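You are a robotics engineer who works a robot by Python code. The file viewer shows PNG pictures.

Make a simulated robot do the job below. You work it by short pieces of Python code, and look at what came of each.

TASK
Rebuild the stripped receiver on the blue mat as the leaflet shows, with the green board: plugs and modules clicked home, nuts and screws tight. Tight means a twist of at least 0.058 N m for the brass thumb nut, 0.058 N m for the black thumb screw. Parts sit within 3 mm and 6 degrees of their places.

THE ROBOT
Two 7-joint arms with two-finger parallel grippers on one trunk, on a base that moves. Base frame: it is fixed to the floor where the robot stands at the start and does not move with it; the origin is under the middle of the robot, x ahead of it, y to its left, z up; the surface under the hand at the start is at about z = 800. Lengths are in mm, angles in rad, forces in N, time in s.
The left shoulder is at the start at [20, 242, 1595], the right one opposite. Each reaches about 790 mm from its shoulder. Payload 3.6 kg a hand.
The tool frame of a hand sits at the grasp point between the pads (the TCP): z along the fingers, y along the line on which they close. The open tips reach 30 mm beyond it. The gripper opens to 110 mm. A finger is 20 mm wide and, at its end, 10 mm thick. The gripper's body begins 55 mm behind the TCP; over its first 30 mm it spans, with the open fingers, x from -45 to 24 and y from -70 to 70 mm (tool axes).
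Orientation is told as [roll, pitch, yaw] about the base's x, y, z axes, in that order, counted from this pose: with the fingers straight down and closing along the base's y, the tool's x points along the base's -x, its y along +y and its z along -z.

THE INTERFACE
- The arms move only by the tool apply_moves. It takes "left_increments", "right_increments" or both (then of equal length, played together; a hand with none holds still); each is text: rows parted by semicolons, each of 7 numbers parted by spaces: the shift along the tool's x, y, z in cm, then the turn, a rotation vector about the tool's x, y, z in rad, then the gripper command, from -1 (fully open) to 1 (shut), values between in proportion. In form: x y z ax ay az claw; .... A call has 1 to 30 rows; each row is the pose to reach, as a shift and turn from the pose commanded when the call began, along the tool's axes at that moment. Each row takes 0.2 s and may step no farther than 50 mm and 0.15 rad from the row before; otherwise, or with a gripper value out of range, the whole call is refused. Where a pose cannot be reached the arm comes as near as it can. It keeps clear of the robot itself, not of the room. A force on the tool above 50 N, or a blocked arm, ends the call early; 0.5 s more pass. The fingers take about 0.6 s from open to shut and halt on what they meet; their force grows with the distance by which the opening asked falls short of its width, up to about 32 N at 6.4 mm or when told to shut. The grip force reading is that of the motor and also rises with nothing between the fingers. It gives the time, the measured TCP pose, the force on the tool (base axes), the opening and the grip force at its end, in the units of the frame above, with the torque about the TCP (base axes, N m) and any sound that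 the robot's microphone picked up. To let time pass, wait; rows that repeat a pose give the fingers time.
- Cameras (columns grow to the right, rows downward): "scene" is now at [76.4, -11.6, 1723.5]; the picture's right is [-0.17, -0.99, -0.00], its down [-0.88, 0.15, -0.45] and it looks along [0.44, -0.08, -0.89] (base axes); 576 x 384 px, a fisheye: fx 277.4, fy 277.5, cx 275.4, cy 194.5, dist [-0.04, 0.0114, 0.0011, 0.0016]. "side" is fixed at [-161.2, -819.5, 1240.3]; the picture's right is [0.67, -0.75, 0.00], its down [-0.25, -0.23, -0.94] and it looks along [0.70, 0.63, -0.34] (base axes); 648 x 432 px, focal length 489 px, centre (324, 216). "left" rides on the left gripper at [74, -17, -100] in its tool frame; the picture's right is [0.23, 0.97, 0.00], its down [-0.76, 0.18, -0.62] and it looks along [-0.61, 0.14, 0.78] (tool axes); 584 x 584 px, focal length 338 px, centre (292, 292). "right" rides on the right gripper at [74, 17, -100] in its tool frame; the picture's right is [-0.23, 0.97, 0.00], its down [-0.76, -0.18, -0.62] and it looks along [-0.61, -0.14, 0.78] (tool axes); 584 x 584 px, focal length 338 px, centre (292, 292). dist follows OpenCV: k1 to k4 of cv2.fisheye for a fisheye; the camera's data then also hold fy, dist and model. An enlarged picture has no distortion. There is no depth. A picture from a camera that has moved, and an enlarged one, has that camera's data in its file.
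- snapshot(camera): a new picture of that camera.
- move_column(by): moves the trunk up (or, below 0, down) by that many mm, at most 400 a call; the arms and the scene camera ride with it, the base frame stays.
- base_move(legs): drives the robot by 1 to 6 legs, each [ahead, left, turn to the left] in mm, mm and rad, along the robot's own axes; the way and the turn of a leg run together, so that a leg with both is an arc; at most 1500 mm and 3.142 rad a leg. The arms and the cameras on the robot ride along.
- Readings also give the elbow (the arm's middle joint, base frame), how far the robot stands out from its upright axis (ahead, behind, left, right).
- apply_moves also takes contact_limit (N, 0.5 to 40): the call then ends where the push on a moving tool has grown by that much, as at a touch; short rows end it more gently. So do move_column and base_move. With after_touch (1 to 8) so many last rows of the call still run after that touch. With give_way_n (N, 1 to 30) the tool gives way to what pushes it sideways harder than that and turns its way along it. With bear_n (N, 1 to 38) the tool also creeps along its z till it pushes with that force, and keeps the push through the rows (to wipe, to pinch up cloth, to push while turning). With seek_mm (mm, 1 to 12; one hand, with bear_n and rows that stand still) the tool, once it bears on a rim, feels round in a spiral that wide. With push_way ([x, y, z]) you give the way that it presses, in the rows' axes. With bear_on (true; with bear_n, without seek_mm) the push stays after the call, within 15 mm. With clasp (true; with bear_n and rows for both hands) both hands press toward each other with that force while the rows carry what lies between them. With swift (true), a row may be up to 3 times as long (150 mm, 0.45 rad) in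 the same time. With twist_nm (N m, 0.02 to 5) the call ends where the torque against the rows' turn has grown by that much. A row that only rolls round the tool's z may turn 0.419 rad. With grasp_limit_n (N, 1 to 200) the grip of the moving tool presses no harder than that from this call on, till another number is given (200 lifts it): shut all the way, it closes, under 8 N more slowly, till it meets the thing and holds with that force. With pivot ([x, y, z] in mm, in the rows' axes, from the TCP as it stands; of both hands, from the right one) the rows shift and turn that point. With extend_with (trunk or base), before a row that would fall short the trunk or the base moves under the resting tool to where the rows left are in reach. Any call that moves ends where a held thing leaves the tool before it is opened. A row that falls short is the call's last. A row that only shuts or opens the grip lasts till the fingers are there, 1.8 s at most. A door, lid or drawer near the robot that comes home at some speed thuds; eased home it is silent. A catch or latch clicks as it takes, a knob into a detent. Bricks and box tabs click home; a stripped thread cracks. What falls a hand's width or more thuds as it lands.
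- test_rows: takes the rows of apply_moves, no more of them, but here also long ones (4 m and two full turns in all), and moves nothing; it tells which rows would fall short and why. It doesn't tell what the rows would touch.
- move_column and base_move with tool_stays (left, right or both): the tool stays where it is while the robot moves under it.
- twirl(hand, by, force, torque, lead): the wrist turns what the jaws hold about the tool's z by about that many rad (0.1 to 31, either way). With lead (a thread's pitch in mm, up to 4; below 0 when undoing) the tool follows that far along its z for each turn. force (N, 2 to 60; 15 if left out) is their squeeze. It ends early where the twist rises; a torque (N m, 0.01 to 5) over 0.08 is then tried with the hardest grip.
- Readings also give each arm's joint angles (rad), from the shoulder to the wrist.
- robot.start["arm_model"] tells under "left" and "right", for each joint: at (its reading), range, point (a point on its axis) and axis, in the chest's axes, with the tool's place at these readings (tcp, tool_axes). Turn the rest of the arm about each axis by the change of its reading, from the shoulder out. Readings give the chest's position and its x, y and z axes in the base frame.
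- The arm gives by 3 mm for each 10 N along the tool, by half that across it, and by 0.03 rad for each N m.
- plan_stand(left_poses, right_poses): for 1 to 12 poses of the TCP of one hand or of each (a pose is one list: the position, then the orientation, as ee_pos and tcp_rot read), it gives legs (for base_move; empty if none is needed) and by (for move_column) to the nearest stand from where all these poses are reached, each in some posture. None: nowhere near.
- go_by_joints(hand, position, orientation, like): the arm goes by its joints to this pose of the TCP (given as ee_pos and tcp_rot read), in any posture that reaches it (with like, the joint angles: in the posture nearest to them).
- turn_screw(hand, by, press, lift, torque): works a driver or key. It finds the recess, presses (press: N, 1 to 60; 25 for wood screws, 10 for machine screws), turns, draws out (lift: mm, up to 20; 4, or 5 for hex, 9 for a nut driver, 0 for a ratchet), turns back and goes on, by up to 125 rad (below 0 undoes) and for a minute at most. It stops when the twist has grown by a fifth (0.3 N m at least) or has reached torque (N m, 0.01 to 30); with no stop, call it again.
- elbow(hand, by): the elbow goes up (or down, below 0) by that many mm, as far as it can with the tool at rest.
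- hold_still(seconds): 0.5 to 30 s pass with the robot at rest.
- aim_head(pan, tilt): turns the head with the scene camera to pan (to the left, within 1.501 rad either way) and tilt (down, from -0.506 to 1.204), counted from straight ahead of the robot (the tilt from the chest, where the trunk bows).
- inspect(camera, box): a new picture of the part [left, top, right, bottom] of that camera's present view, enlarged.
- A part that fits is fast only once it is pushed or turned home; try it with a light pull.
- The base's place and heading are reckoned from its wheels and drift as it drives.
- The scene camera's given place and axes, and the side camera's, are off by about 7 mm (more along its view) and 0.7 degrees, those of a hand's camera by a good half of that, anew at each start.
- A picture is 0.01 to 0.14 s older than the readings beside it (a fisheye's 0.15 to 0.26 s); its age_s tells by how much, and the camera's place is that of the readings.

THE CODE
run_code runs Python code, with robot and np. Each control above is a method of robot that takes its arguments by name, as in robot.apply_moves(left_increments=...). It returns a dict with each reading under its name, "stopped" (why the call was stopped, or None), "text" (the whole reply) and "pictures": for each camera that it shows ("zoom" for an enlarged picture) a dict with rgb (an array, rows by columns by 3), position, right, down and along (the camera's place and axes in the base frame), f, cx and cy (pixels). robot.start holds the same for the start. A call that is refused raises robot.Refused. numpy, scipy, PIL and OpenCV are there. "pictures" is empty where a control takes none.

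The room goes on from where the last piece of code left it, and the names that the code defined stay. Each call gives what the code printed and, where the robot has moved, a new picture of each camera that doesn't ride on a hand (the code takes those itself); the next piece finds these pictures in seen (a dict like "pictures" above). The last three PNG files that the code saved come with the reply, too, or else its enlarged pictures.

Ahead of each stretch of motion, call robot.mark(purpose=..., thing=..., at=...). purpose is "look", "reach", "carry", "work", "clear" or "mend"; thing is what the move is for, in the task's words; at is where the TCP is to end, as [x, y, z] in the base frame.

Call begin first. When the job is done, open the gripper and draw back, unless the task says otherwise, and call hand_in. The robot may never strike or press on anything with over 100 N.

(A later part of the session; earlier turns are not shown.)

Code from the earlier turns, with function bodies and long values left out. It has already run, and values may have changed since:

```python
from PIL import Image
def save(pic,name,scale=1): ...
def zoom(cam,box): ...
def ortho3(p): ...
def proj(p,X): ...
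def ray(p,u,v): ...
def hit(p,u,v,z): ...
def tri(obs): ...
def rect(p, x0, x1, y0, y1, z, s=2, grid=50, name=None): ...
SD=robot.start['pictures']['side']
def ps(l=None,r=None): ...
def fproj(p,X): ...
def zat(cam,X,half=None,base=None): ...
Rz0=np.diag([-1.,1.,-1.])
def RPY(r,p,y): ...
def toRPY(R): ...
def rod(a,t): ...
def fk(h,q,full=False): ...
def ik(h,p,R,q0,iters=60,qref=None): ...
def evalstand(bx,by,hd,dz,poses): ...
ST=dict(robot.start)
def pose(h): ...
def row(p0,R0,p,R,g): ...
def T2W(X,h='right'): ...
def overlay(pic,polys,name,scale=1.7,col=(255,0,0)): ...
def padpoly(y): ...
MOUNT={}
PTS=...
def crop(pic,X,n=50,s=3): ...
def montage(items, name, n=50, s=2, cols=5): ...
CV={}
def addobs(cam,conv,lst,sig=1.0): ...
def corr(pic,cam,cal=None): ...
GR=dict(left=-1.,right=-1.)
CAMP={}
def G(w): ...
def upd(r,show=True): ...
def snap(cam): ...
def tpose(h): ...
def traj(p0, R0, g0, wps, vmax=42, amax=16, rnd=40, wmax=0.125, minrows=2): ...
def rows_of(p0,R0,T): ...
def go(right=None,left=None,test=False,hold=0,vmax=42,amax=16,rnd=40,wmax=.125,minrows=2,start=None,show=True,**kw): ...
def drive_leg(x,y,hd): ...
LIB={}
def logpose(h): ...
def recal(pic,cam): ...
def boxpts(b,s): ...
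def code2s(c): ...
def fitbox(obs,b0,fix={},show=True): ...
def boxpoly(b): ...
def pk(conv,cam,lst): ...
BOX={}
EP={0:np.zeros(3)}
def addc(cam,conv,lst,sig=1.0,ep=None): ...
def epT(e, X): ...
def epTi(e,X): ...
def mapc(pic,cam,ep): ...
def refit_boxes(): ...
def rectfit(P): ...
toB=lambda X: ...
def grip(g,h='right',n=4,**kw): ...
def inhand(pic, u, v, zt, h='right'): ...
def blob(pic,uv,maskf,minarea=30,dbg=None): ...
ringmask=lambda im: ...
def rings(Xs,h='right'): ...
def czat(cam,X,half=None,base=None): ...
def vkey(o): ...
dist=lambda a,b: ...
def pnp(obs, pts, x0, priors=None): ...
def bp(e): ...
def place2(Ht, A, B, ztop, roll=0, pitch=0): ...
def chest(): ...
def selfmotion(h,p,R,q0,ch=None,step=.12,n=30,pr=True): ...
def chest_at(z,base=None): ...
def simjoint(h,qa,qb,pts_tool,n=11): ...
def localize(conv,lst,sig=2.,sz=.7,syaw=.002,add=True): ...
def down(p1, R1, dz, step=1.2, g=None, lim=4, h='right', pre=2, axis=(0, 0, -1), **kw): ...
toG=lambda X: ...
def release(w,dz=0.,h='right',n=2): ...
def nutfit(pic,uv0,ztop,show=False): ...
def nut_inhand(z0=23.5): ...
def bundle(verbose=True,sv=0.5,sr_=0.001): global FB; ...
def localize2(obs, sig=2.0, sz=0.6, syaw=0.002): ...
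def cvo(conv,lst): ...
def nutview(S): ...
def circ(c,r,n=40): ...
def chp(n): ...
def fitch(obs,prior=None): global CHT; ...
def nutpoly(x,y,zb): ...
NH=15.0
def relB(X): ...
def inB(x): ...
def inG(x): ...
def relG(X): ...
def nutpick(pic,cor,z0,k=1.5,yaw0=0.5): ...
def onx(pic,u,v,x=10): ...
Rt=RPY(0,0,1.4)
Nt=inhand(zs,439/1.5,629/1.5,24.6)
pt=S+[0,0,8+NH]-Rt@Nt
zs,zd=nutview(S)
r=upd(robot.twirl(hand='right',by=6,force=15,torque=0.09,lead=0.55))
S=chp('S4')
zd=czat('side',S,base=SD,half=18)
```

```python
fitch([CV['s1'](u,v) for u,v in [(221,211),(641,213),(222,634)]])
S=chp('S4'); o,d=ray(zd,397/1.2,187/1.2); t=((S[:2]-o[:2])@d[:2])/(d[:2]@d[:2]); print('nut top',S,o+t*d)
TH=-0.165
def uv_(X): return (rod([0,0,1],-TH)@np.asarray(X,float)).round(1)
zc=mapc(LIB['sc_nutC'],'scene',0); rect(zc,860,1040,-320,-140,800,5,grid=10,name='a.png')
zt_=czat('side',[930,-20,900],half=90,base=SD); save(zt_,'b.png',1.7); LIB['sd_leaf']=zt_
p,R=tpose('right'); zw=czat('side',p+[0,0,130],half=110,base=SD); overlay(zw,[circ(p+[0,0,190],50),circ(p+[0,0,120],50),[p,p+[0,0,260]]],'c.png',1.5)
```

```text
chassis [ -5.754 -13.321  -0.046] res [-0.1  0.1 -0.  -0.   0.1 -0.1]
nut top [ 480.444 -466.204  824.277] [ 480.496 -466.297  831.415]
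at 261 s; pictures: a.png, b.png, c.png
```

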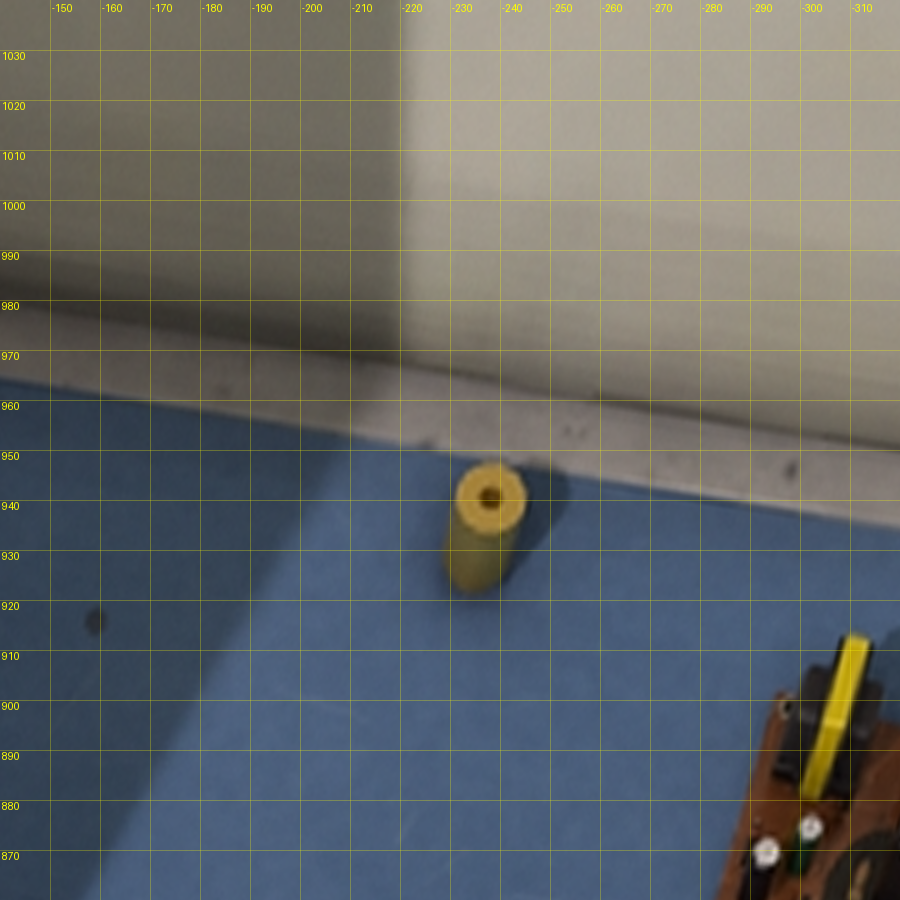

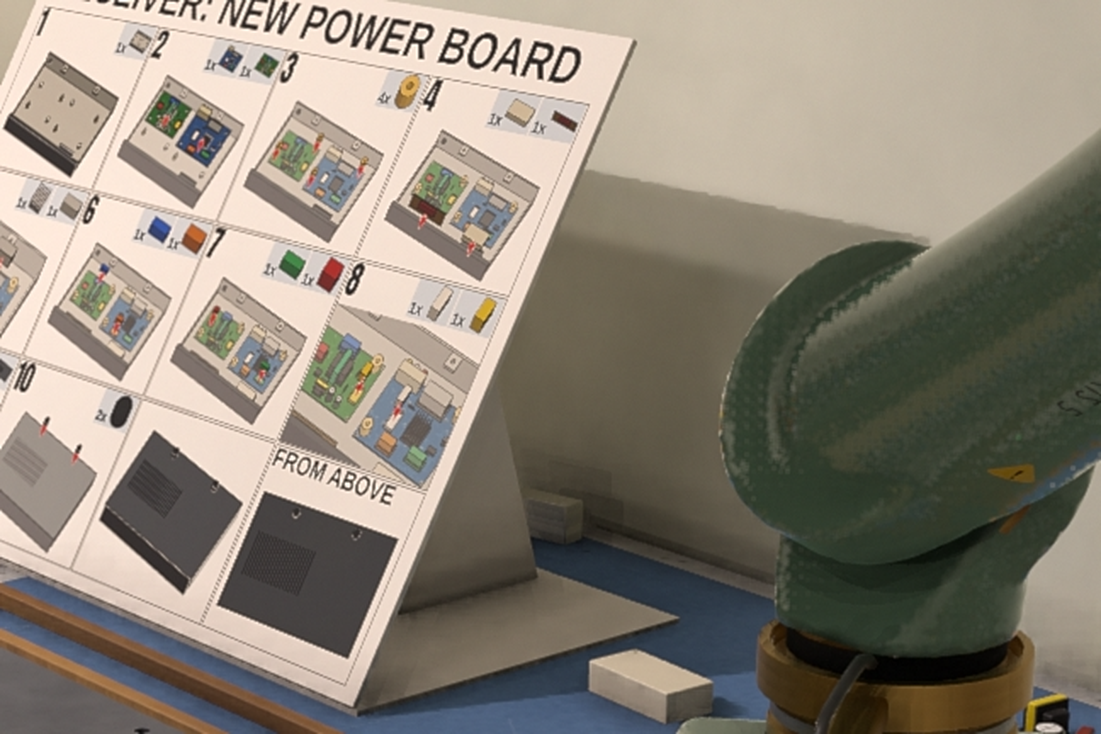

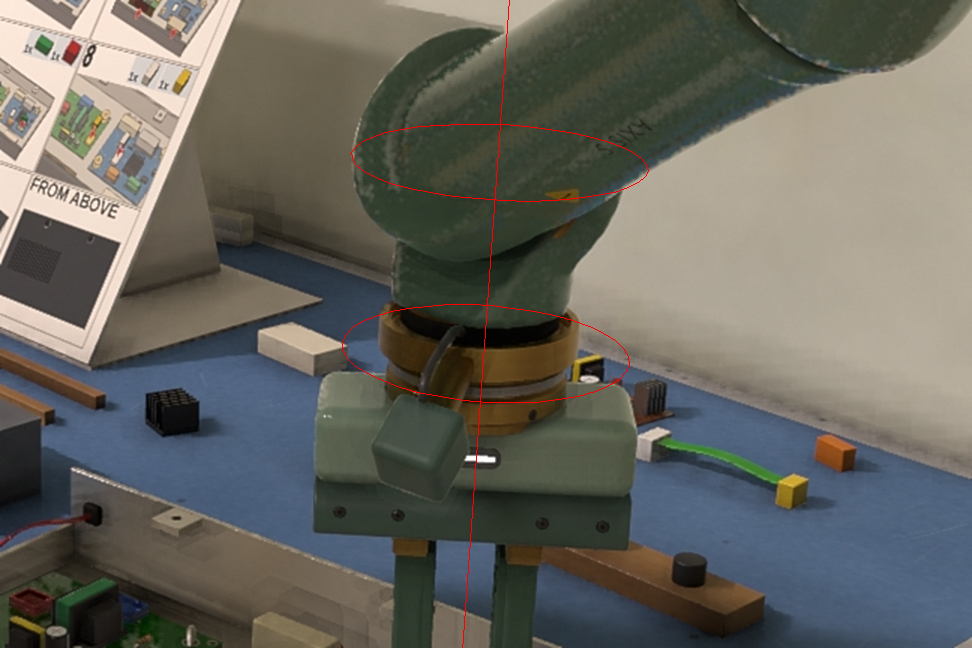

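```python
nC=PTS['nutC']; robot.mark(purpose='reach',thing='brass thumb nut',at=[float(nC[0])-7,float(nC[1]),837])
p,R=tpose('right')
mv=dict(right=[([p[0],p[1],908],None,None),([590,-470,915],RPY(0,-.1,-.1),G(28))],rnd=24,vmax=40,amax=14)
r=go(**mv)
r=upd(robot.base_move(legs=[[0,0,0.5]])); print(r['robot x, y, heading'],r['right_elbow'],r['chest position'])
CUR=2; EP[2]=np.zeros(3)
def RT(tilt,yaw): return rod([0,0,1],yaw)@rod([0,1,0],-tilt)@Rz0
Rg=RT(.3,TH); pg=nC-[0,0,7]-Rg@[0,0,30]; print(pg)
mv=dict(right=[(pg-Rg@[0,0,65],Rg,None),(pg-Rg@[0,0,28],None,None)],rnd=24,vmax=42,amax=13)
go(**mv,test=True)
go(right=[(pg-Rg@[0,0,65],Rg,None),(pg,None,None)],test=True)
save(snap('right'),'a.png',1.6)
```

```text
t 263.3 stop=None
 r p[588.0, -469.6, 914.2] r[-0.002, -0.1, -0.096] F[0.2, 0.9, -0.2] T[-0.02, -0.01, 0.03] w27.4 g0.1 q[-0.48  1.25  0.04  2.04  1.38 -1.42  1.34]
right joints allow a turn about the tool's z of: [1.745, -4.363]
  r cam-pose [ 589.26 -470.56  915.47] [-0.004 -0.1   -0.095] err [-0.74 -0.56  0.47]
t 265.1 stop=None
 r p[691.0, -228.9, 916.2] r[-0.003, -0.1, 0.402] F[0.3, 0.2, 1.2] T[0.02, 0.03, -0.01] w27.4 g0.0 q[-0.48  1.25  0.04  2.04  1.38 -1.42  1.34]
[166.6, -151.2, 0.85] [579.4, -489.3, 1203.0] [180.0, -130.0, 1306.6]
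[ 916.785 -232.694  837.343]
9 rows: every row is in reach
9 rows: every row is in reach
at 265 s; pictures: scene, side, a.png
```

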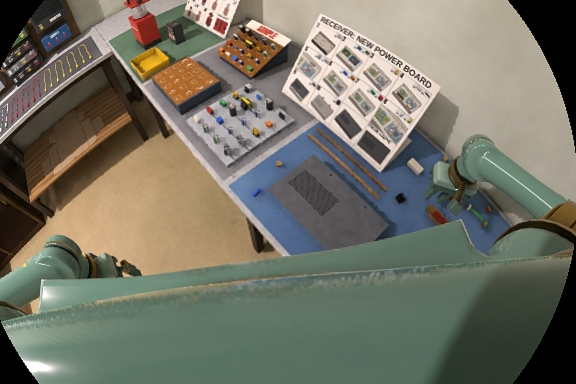

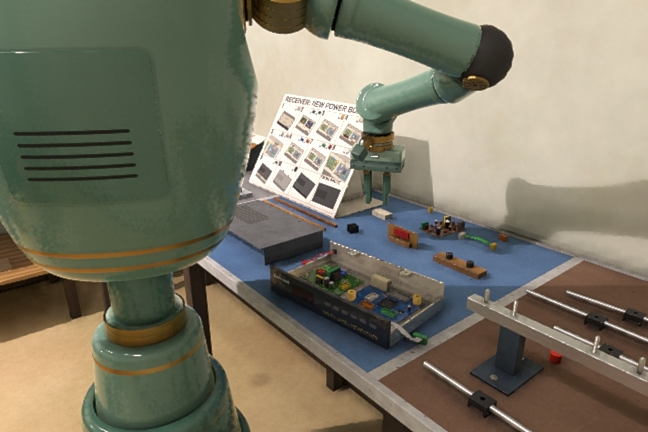

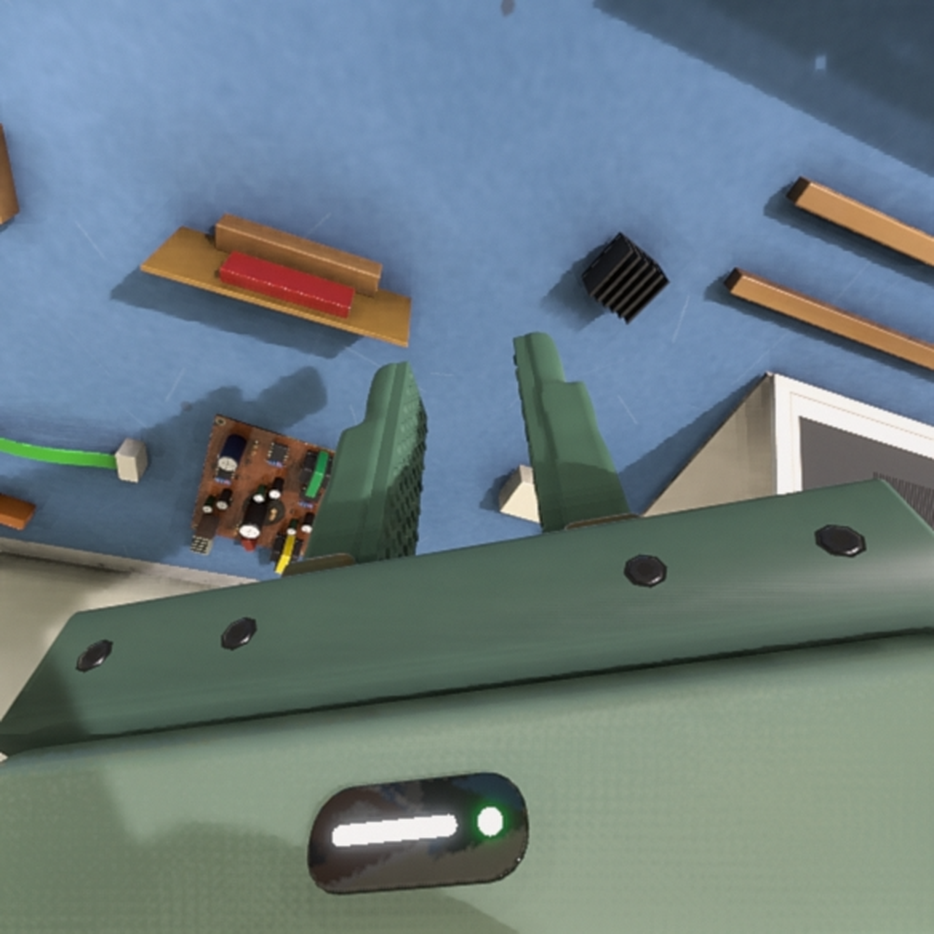

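```python
def tpose(h):
    p=CAMP.get(h) or snap(h); R=ortho3(p)@MOUNT[h][1].T; P=np.asarray(p['position'])-R@MOUNT[h][0]
    if CUR!=1: e=EP[CUR]; P=epTi(e,P); R=rod([0,0,1],-e[2])@R
    return P,R
refit_boxes()
z1=czat('right',np.r_[BOX['sink'][:2],808]); z2=czat('right',np.r_[BOX['white'][:2],808])
I=Image.new('RGB',(1168,584)); I.paste(overlay(z1,boxpoly(BOX['sink']),None,1),(0,0)); I.paste(overlay(z2,boxpoly(BOX['white']),None,1),(584,0)); I.save('a.png')
LIB['r12_disp']=mapc(zoom('right',[75,85,275,285]),'right',CUR); save(LIB['r12_disp'],'b.png',1.7)
```

```text
block box [ 839.967 -531.588   -0.469   11.239   34.961  802.753  822.141] res 1.3
orange box [ 874.19  -452.308   -0.453    8.321   19.401  800.867  813.015] res 1.5
white box [ 823.69  -376.849   -0.147   17.306    8.703  800.808  812.871] res 1.3
yellow box [ 812.771 -455.816   -0.135   14.065    8.221  801.191  813.02 ] res 1.4
beige box [ 820.519 -156.949   -0.243   25.781   49.248  800.94   814.014] res 1.5
sink box [ 689.233 -164.391   -0.439   21.778   21.709  801.002  818.311] res 0.8
rplug box [ 475.907 -197.405   -0.044    8.287   12.053  800.976  813.409] res 0.6
gplug box [ 417.011 -509.497   -0.004    7.405   21.629  801.127  813.41 ] res 1.3
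fuse box [455.345 149.165  -0.045  23.238   7.383 801.086 813.312] res 1.3
at 265 s; pictures: a.png, b.png
```

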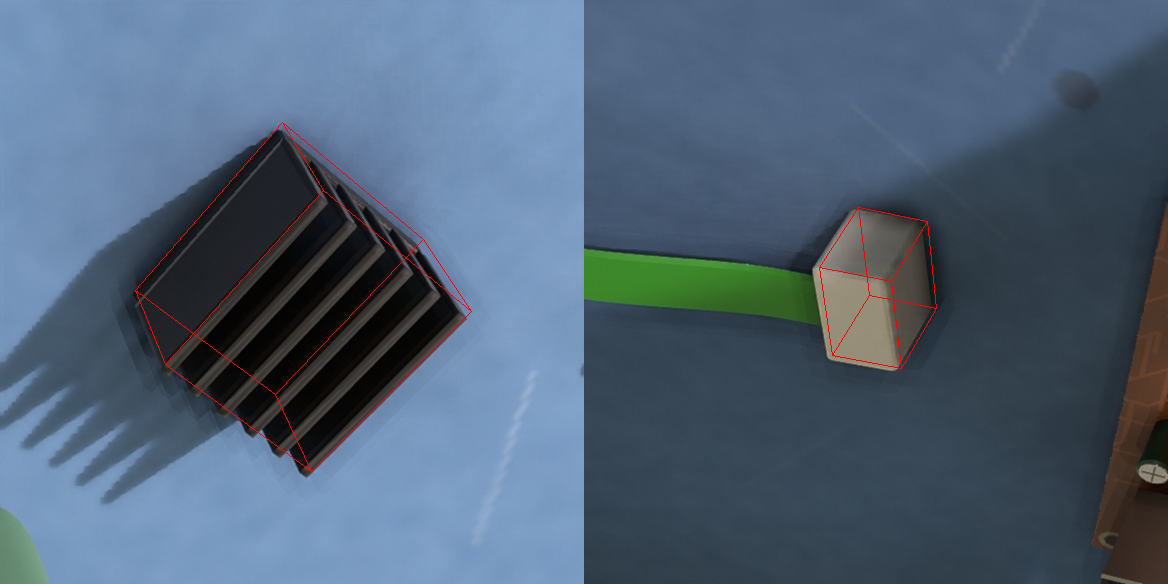

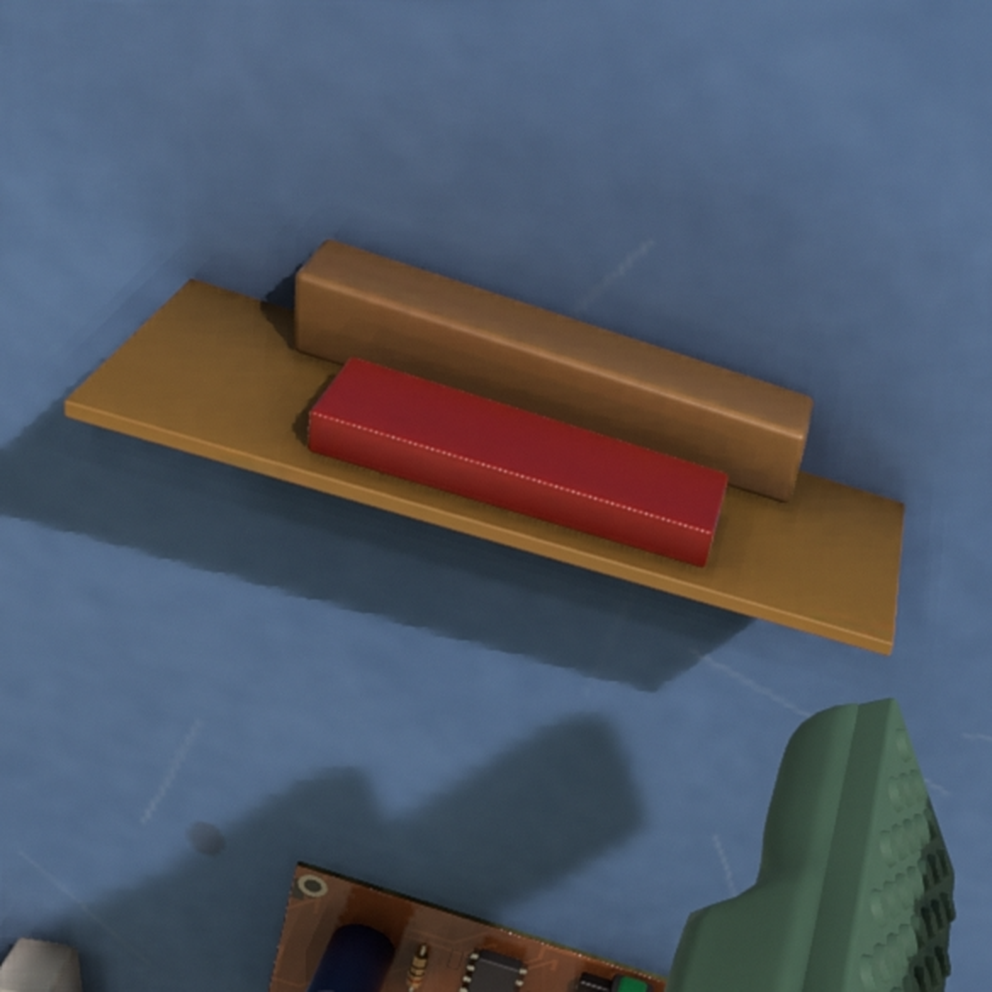

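```python
r=go(**mv); print(r['right_elbow'])
zn=czat('right',nC); overlay(zn,[[nC]],'a.png',1.5); save(CAMP['right'],'b.png',1.6); LIB['r13']=mapc(CAMP['right'],'right',CUR)
```

```text
t 267.4 stop=None
 r p[907.5, -231.4, 864.0] r[-0.002, -0.295, -0.17] F[-0.2, 0.4, -0.4] T[-0.02, 0.01, -0.01] w27.4 g0.0 q[ 0.39  0.88 -0.28  1.06  1.1  -1.38  1.24]
right joints allow a turn about the tool's z of: [3.142, -4.363]
  r cam-pose [ 908.83 -230.12  862.89] [-0.003 -0.295 -0.168] err [ 0.2   1.21 -1.2 ]
[611.8, -363.4, 1121.0]
at 267 s; pictures: scene, side, a.png, b.png
```

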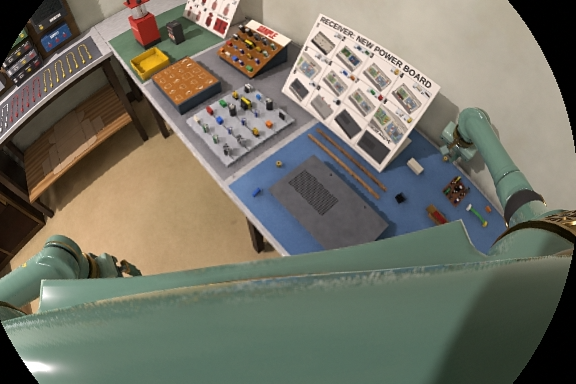

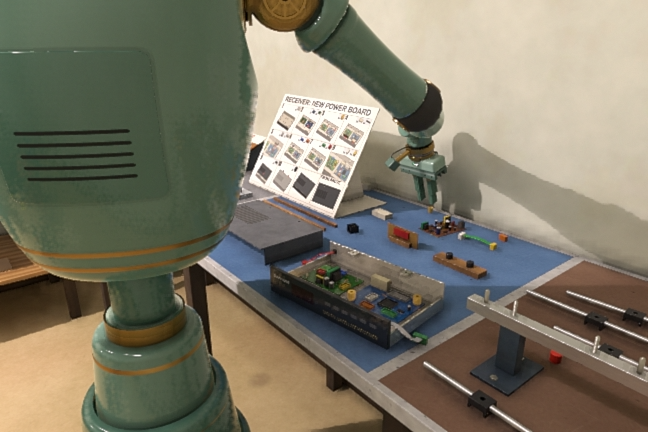

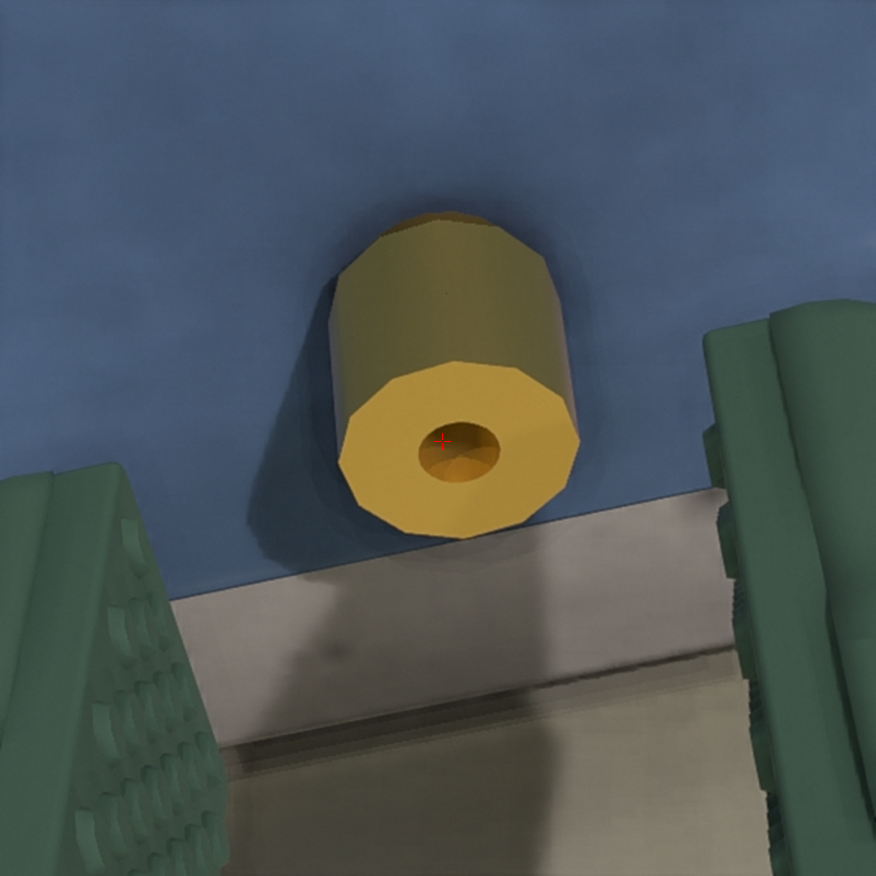

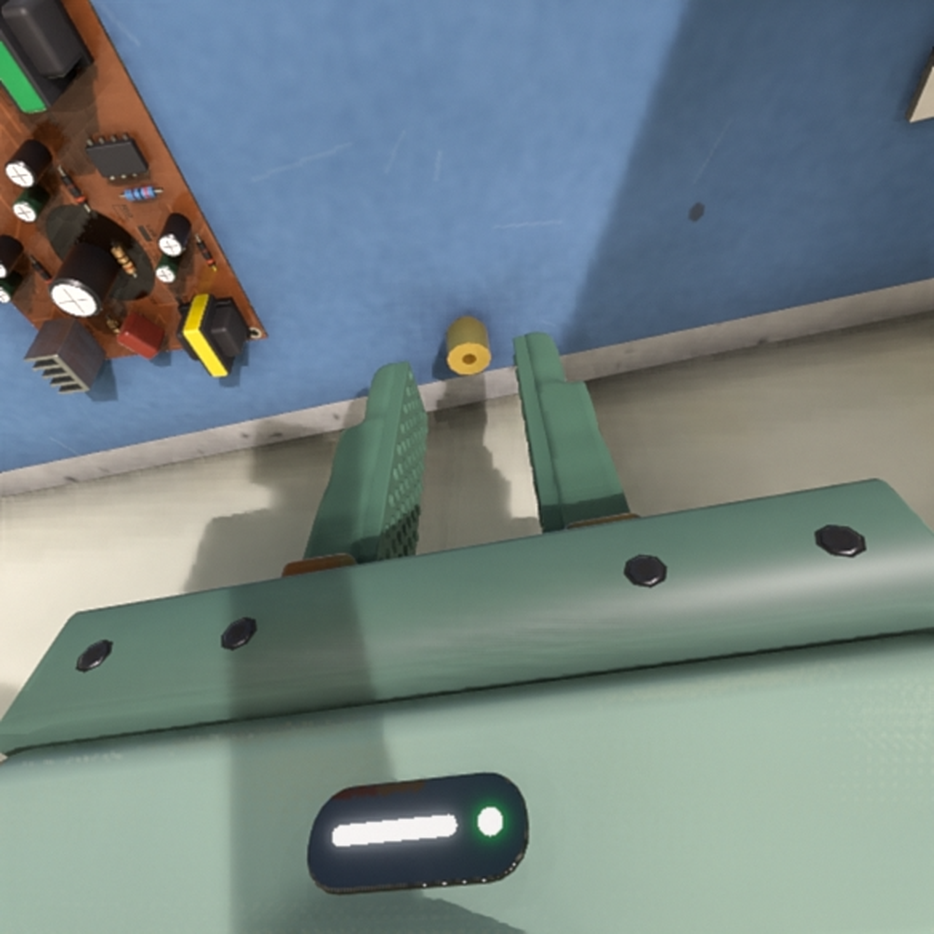

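```python
c,a=nutpick(zn,[(455,361),(517,367),(562,397),(580,442),(565,487),(524,524),(466,539),(403,531),(356,501),(338,459),(349,415),(393,379)],815.4,yaw0=TH)
Rg=RT(.3,a); pg=c-[0,0,7]-Rg@[0,0,30]
r=go(right=[(pg,Rg,None)],vmax=14,amax=7)
r=grip(1.,n=1)
p,R=tpose('right'); zn=czat('right',c); overlay(zn,[[c]],'a.png',1.5); print(p,toRPY(R))
```

```text
nut [ 927.04 -233.67  815.4 ] dia 13.81 by size [ 929.12 -234.33  813.14] flats -0.086
t 269.1 stop=None
 r p[917.3, -233.4, 838.5] r[0.002, -0.308, -0.089] F[-1.0, -0.5, 0.5] T[0.04, 0.0, -0.05] w27.4 g0.0 q[ 0.44  0.84 -0.3   0.9   1.07 -1.23  1.03]
right joints allow a turn about the tool's z of: [3.142, -4.014]
  r cam-pose [ 917.82 -234.67  838.55] [ 0.001 -0.306 -0.088] err [-0.39 -1.77  1.49]
t 269.7 stop=None
 r p[917.5, -233.5, 838.6] r[0.002, -0.308, -0.089] F[0.4, -0.9, 0.6] T[-0.02, -0.02, -0.02] w12.7 g31.7 q[ 0.44  0.83 -0.3   0.89  1.07 -1.23  1.03]
right joints allow a turn about the tool's z of: [3.142, -4.014]
[ 918.127 -234.758  838.597] [ 0.    -0.307 -0.088]
at 270 s; pictures: scene, side, a.png
```

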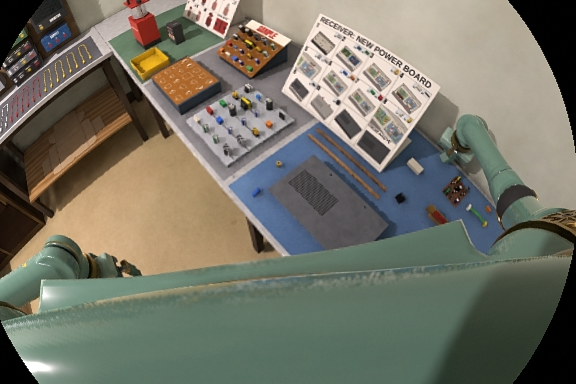

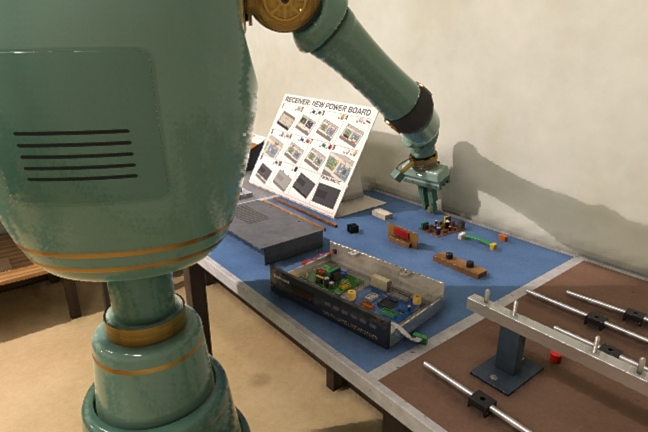

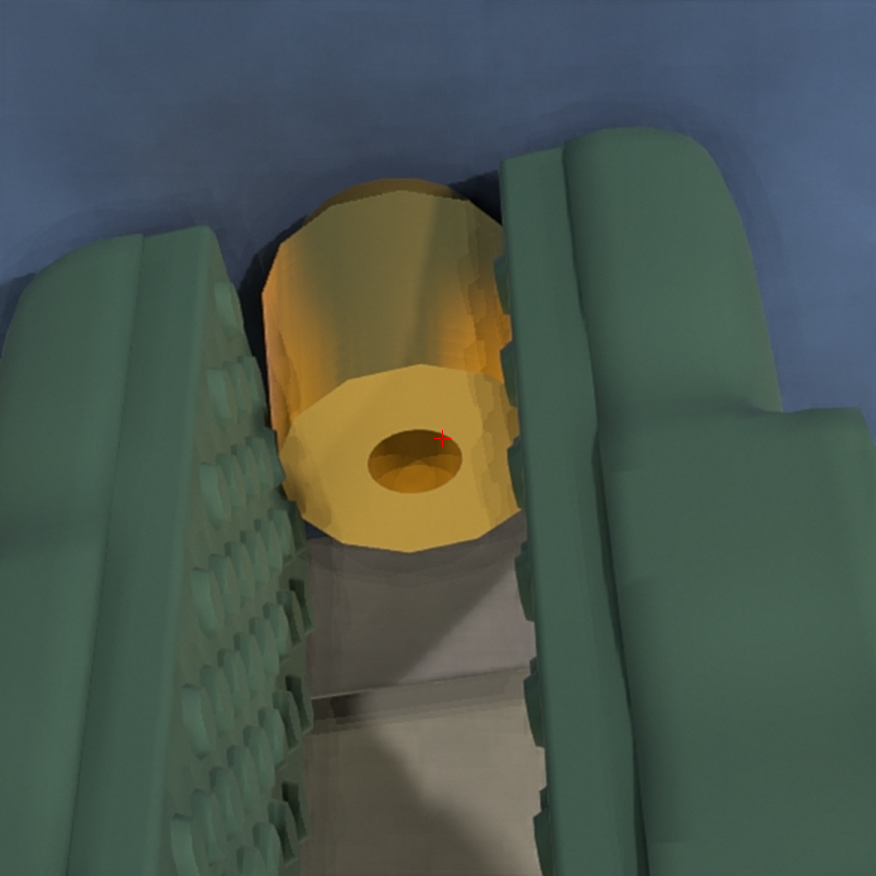

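```python
c1,_=nutpick(zn,[(420,364),(410,553),(281,456),(344,379),(485,372),(348,541),(481,535),(300,509)],815.2)
Na=R.T@[0,0,-1.]; Nt=(hit(zn,415/1.5,461/1.5,815.0)-p)@R; print(Nt,Na); Rpick=R
S=chp('S2'); robot.mark(purpose='carry',thing='brass thumb nut',at=[float(S[0]),float(S[1])-9,858])
r=go(right=[(p-R@[0,0,55],None,None),([660,-215,915],rod([0,0,1],1.0)@Rpick,None)],rnd=30,vmax=44,amax=13)
r=upd(robot.base_move(legs=[[0,0,-0.5]])); print(r['robot x, y, heading'],r['right_elbow'])
CUR=3; EP[3]=np.zeros(3)
Rt=rod([0,0,1],1.4+.088)@Rpick; pt=S+[0,0,13+NH]-Rt@Nt; print(pt,toRPY(Rt))
mv=dict(right=[(pt+[0,0,30],Rt,None),(pt,None,None)],rnd=18,vmax=40,amax=12)
go(**mv,test=True)
```

```text
nut [ 928.34 -235.3   815.2 ] dia 13.89 by size [ 929.71 -235.62  813.96] flats 0.454
[-2.841  0.136 25.651] [ 0.302 -0.     0.953]
t 272.9 stop=None
 r p[659.3, -215.0, 916.9] r[0.001, -0.308, 0.918] F[0.7, -0.3, -0.3] T[-0.01, -0.01, 0.01] w12.7 g32.3 q[-0.83  1.23  0.25  2.2   1.08 -1.08  0.86]
right joints allow a turn about the tool's z of: [2.793, -4.014]
  r cam-pose [ 659.69 -215.38  916.86] [ 0.002 -0.308  0.918] err [-0.31 -0.38  1.86]
t 274.6 stop=None
 r p[565.3, -444.4, 916.1] r[0.003, -0.31, 0.414] F[-0.8, -1.1, -0.2] T[0.01, -0.01, -0.01] w12.7 g31.8 q[-0.83  1.23  0.24  2.2   1.07 -1.08  0.87]
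[163.5, -150.0, 0.351] [331.8, -659.5, 1219.5]
[ 477.32  -350.875  876.269] [ 0.    -0.307  1.4  ]
12 rows: every row is in reach
at 275 s; pictures: scene, side
```

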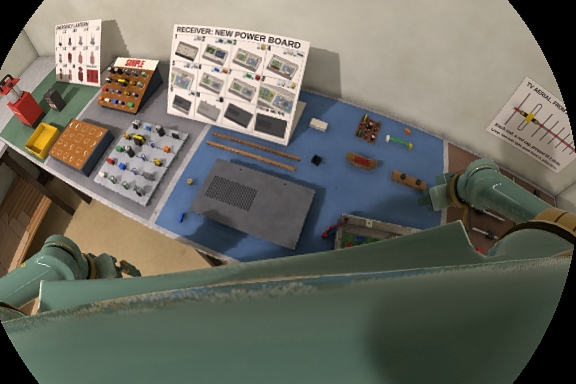

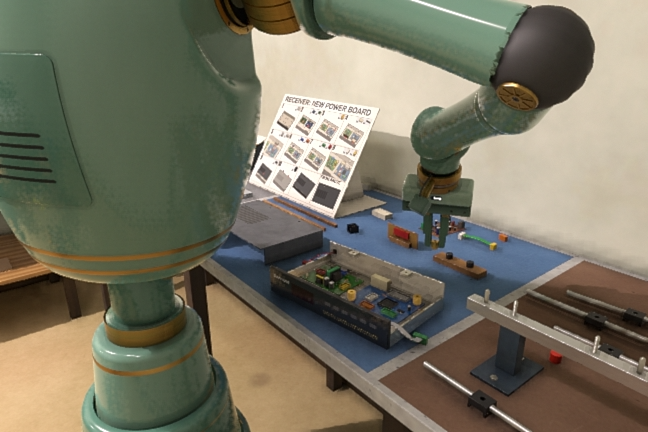

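```python
r=go(**mv); print(r['right_elbow'])
def nutview(S):
    p,R=tpose('right'); Nw=p+R@Nt; Nb=p+R@(Nt+NH*Na); print('nut bottom',Nb,'stud',S)
    zs=czat('right',S+[0,0,8]); overlay(zs,[[S],[Nw]],'a.png',1.5)
    zd=czat('side',S+[0,0,8],base=SD,half=27); overlay(zd,[[S]]+nutpoly(*Nb),'b.png',1.5); return zs,zd
zs,zd=nutview(S)
```

```text
t 277.9 stop=None
 r p[476.4, -351.5, 877.9] r[0.001, -0.309, 1.398] F[0.7, 0.2, -0.1] T[0.03, 0.0, 0.03] w12.7 g31.8 q[-0.44  1.21 -0.36  2.26  1.06 -1.04  0.03]
right joints allow a turn about the tool's z of: [3.316, -3.142]
  r cam-pose [ 478.1  -353.47  876.73] [-0.    -0.309  1.401] err [ 0.78 -2.6   0.46]
[354.9, -640.6, 1183.7]
nut bottom [ 479.755 -343.066  838.159] stud [ 478.952 -340.55   824.673]
at 278 s; pictures: scene, side, a.png, b.png
```

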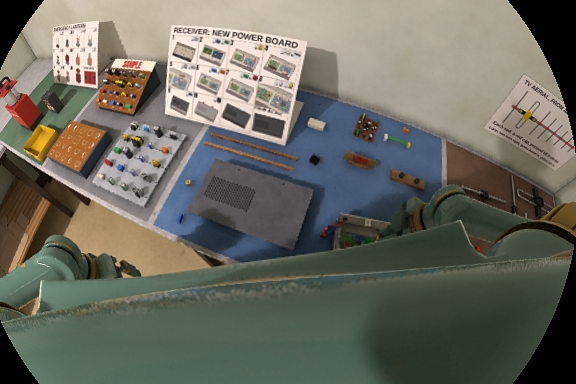

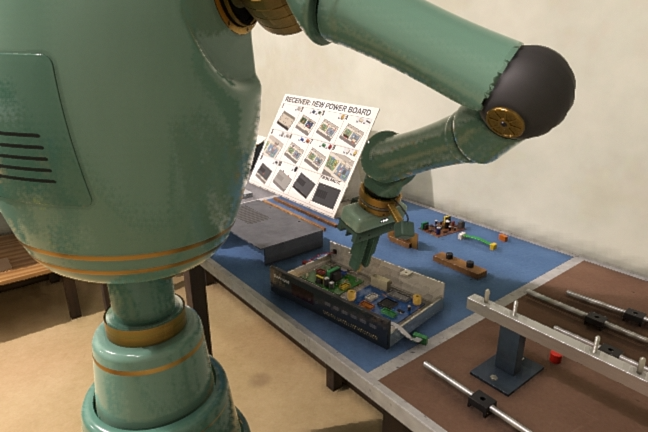

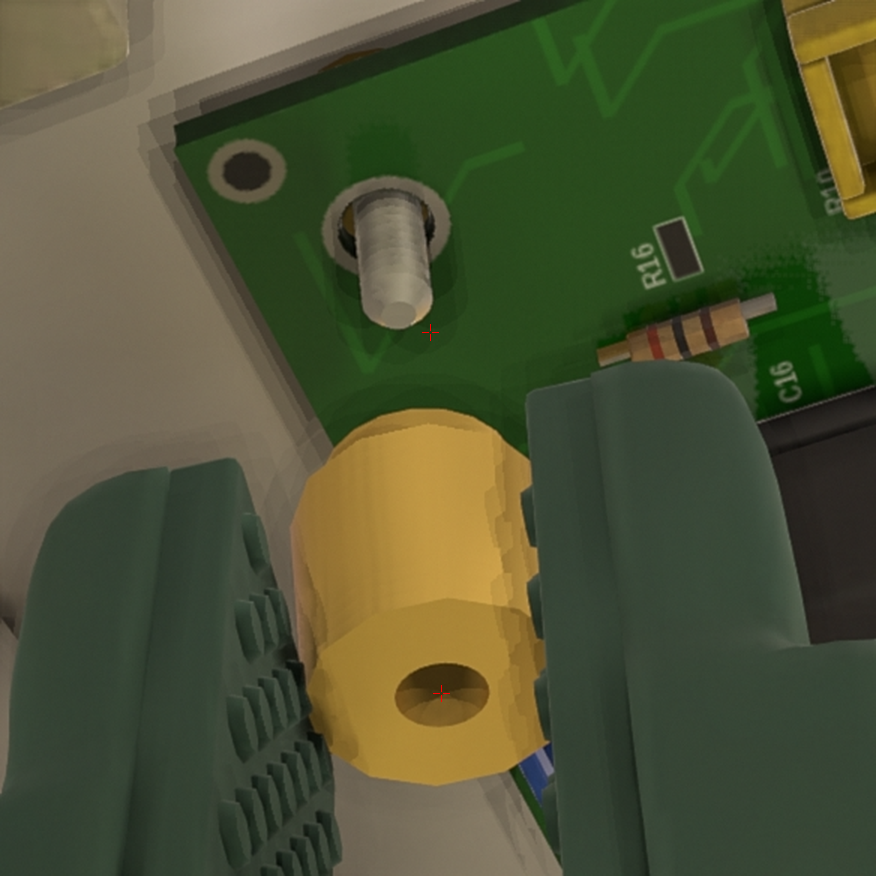

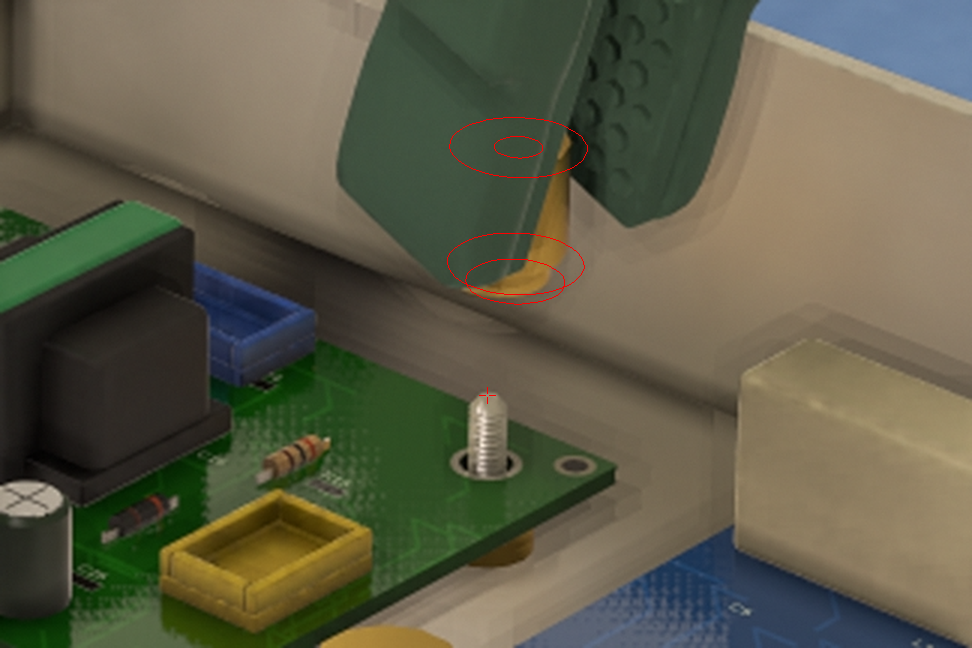

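```python
Sl=hit(zs,398/1.5,315/1.5,824.7); print(Sl,Sl-S); EP[3]=np.r_[(Sl-S)[:2],0]; 
p,R=tpose('right'); Rt=R; S_=S+[0,.4,0]
pt=S_+[0,0,8]-Rt@(Nt+NH*Na)
r=down(pt,Rt,15.5,step=1.2,lim=3,pre=3)
zs,zd=nutview(S)
```

```text
[ 480.114 -342.58   824.7  ] [ 1.162 -2.03   0.027]
t 281.7 stop=stopped in row 16 (right hand): the force on the tool changed by as much as was asked; the commanded pose now lies on the row's line, as far along as the tool got
 r p[476.8, -350.4, 856.9] r[0.002, -0.309, 1.398] F[-1.0, -0.7, -0.3] T[-0.01, -0.01, -0.02] w12.7 g32.6 q[-0.4   1.15 -0.4   2.2   1.04 -1.04 -0.02]
right joints allow a turn about the tool's z of: [3.665, -3.142] | stopped in row 16 (right hand): the force on the tool changed by as much as was asked; the commanded pose now lies on the row's line, as far along as the tool got
  now [ 476.66 -347.92  856.55] [ 0.    -0.308  1.4  ] moved [ -0.27   3.53 -20.18]
nut bottom [ 478.301 -337.535  817.966] stud [ 478.952 -340.55   824.673]
at 282 s; pictures: scene, side, a.png, b.png
```

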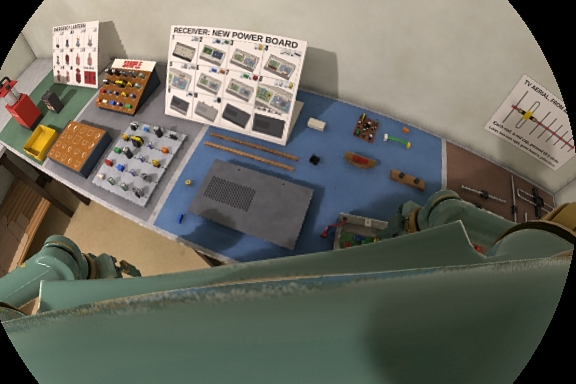

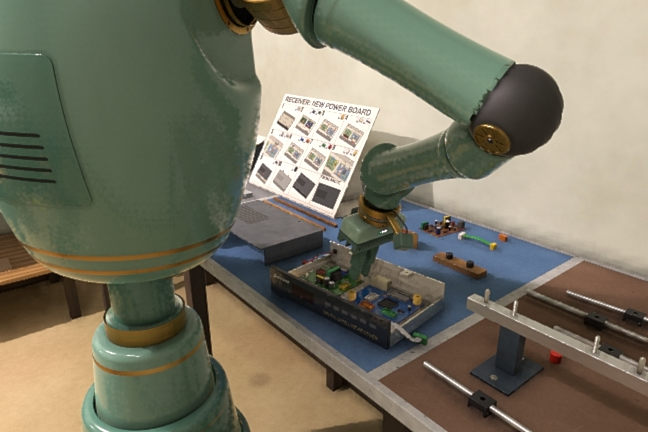

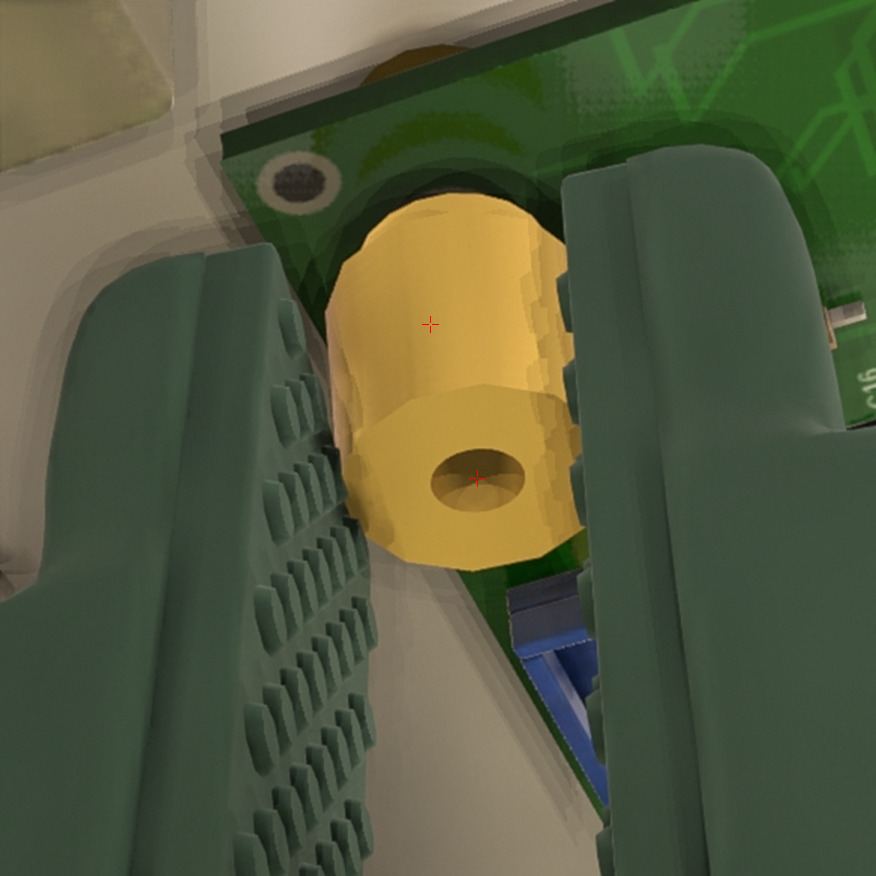

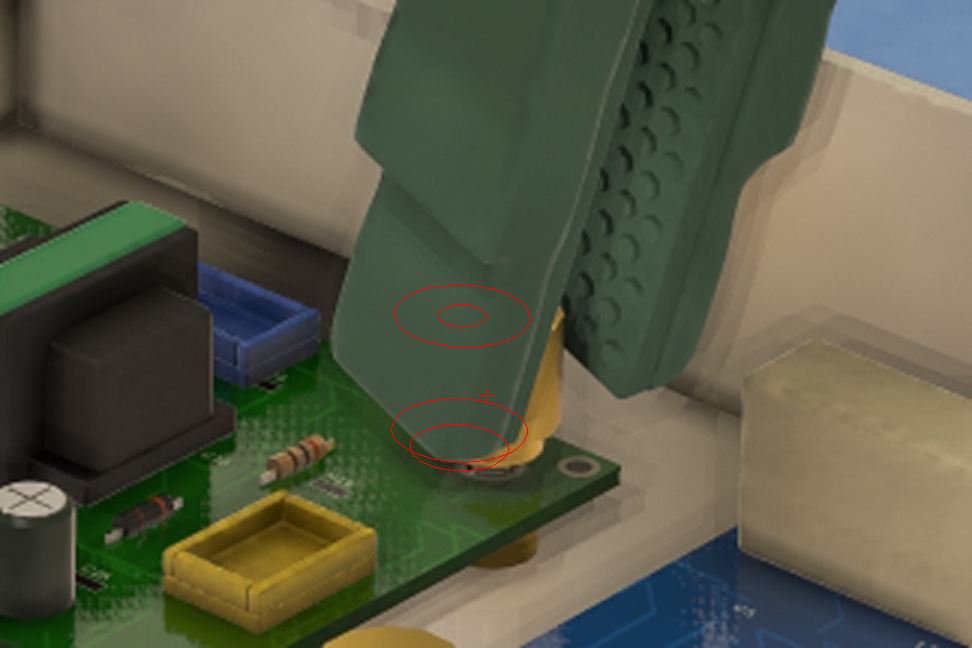

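```python
EP[3]=np.zeros(3)
robot.mark(purpose='work',thing='brass thumb nut',at=[479,-340.5,857])
p,R=tpose('right'); top=p+R@Nt
release(21.5,n=1)
Y0=2.6
Rv=RPY(0,0,1.4); Rv2=RPY(0,0,Y0)
T=[]; n=10
for i in range(1,n+1):
    t=(1-np.cos(np.pi*i/n))/2; tl=min(1,t*1.6)
    Ri=RT(.308*(1-tl),1.4+(Y0-1.4)*i/n); Ni=Nt*(1-tl)+np.array([0,0,23.8])*tl
    T.append((top-Ri@Ni,Ri,G(21.5)))
rows=rows_of(p,R,T); print(robot.test_rows(right_increments=rows)['text'])
r=upd(robot.apply_moves(right_increments=rows))
Nt=np.array([0,0,23.8]); Na=np.array([0,0,1.])
zs,zd=nutview(S)
```

```text
t 282.3 stop=None
 r p[477.0, -350.3, 856.6] r[0.002, -0.309, 1.398] F[-0.1, 0.4, 0.7] T[0.01, -0.02, 0.01] w21.9 g0.1 q[-0.4   1.14 -0.4   2.2   1.04 -1.04 -0.02]
right joints allow a turn about the tool's z of: [3.665, -3.142]
every row is in reach
t 284.7 stop=None
 r p[479.3, -340.4, 856.7] r[0.003, 0.003, 2.6] F[0.1, -0.6, 0.6] T[0.02, 0.04, 0.01] w21.9 g0.1 q[ 0.04  1.06 -0.8   2.21  1.13 -1.61 -0.81]
right joints allow a turn about the tool's z of: [4.538, -2.269]
nut bottom [ 480.336 -339.686  817.8  ] stud [ 478.952 -340.55   824.673]
at 285 s; pictures: scene, side, a.png, b.png
```

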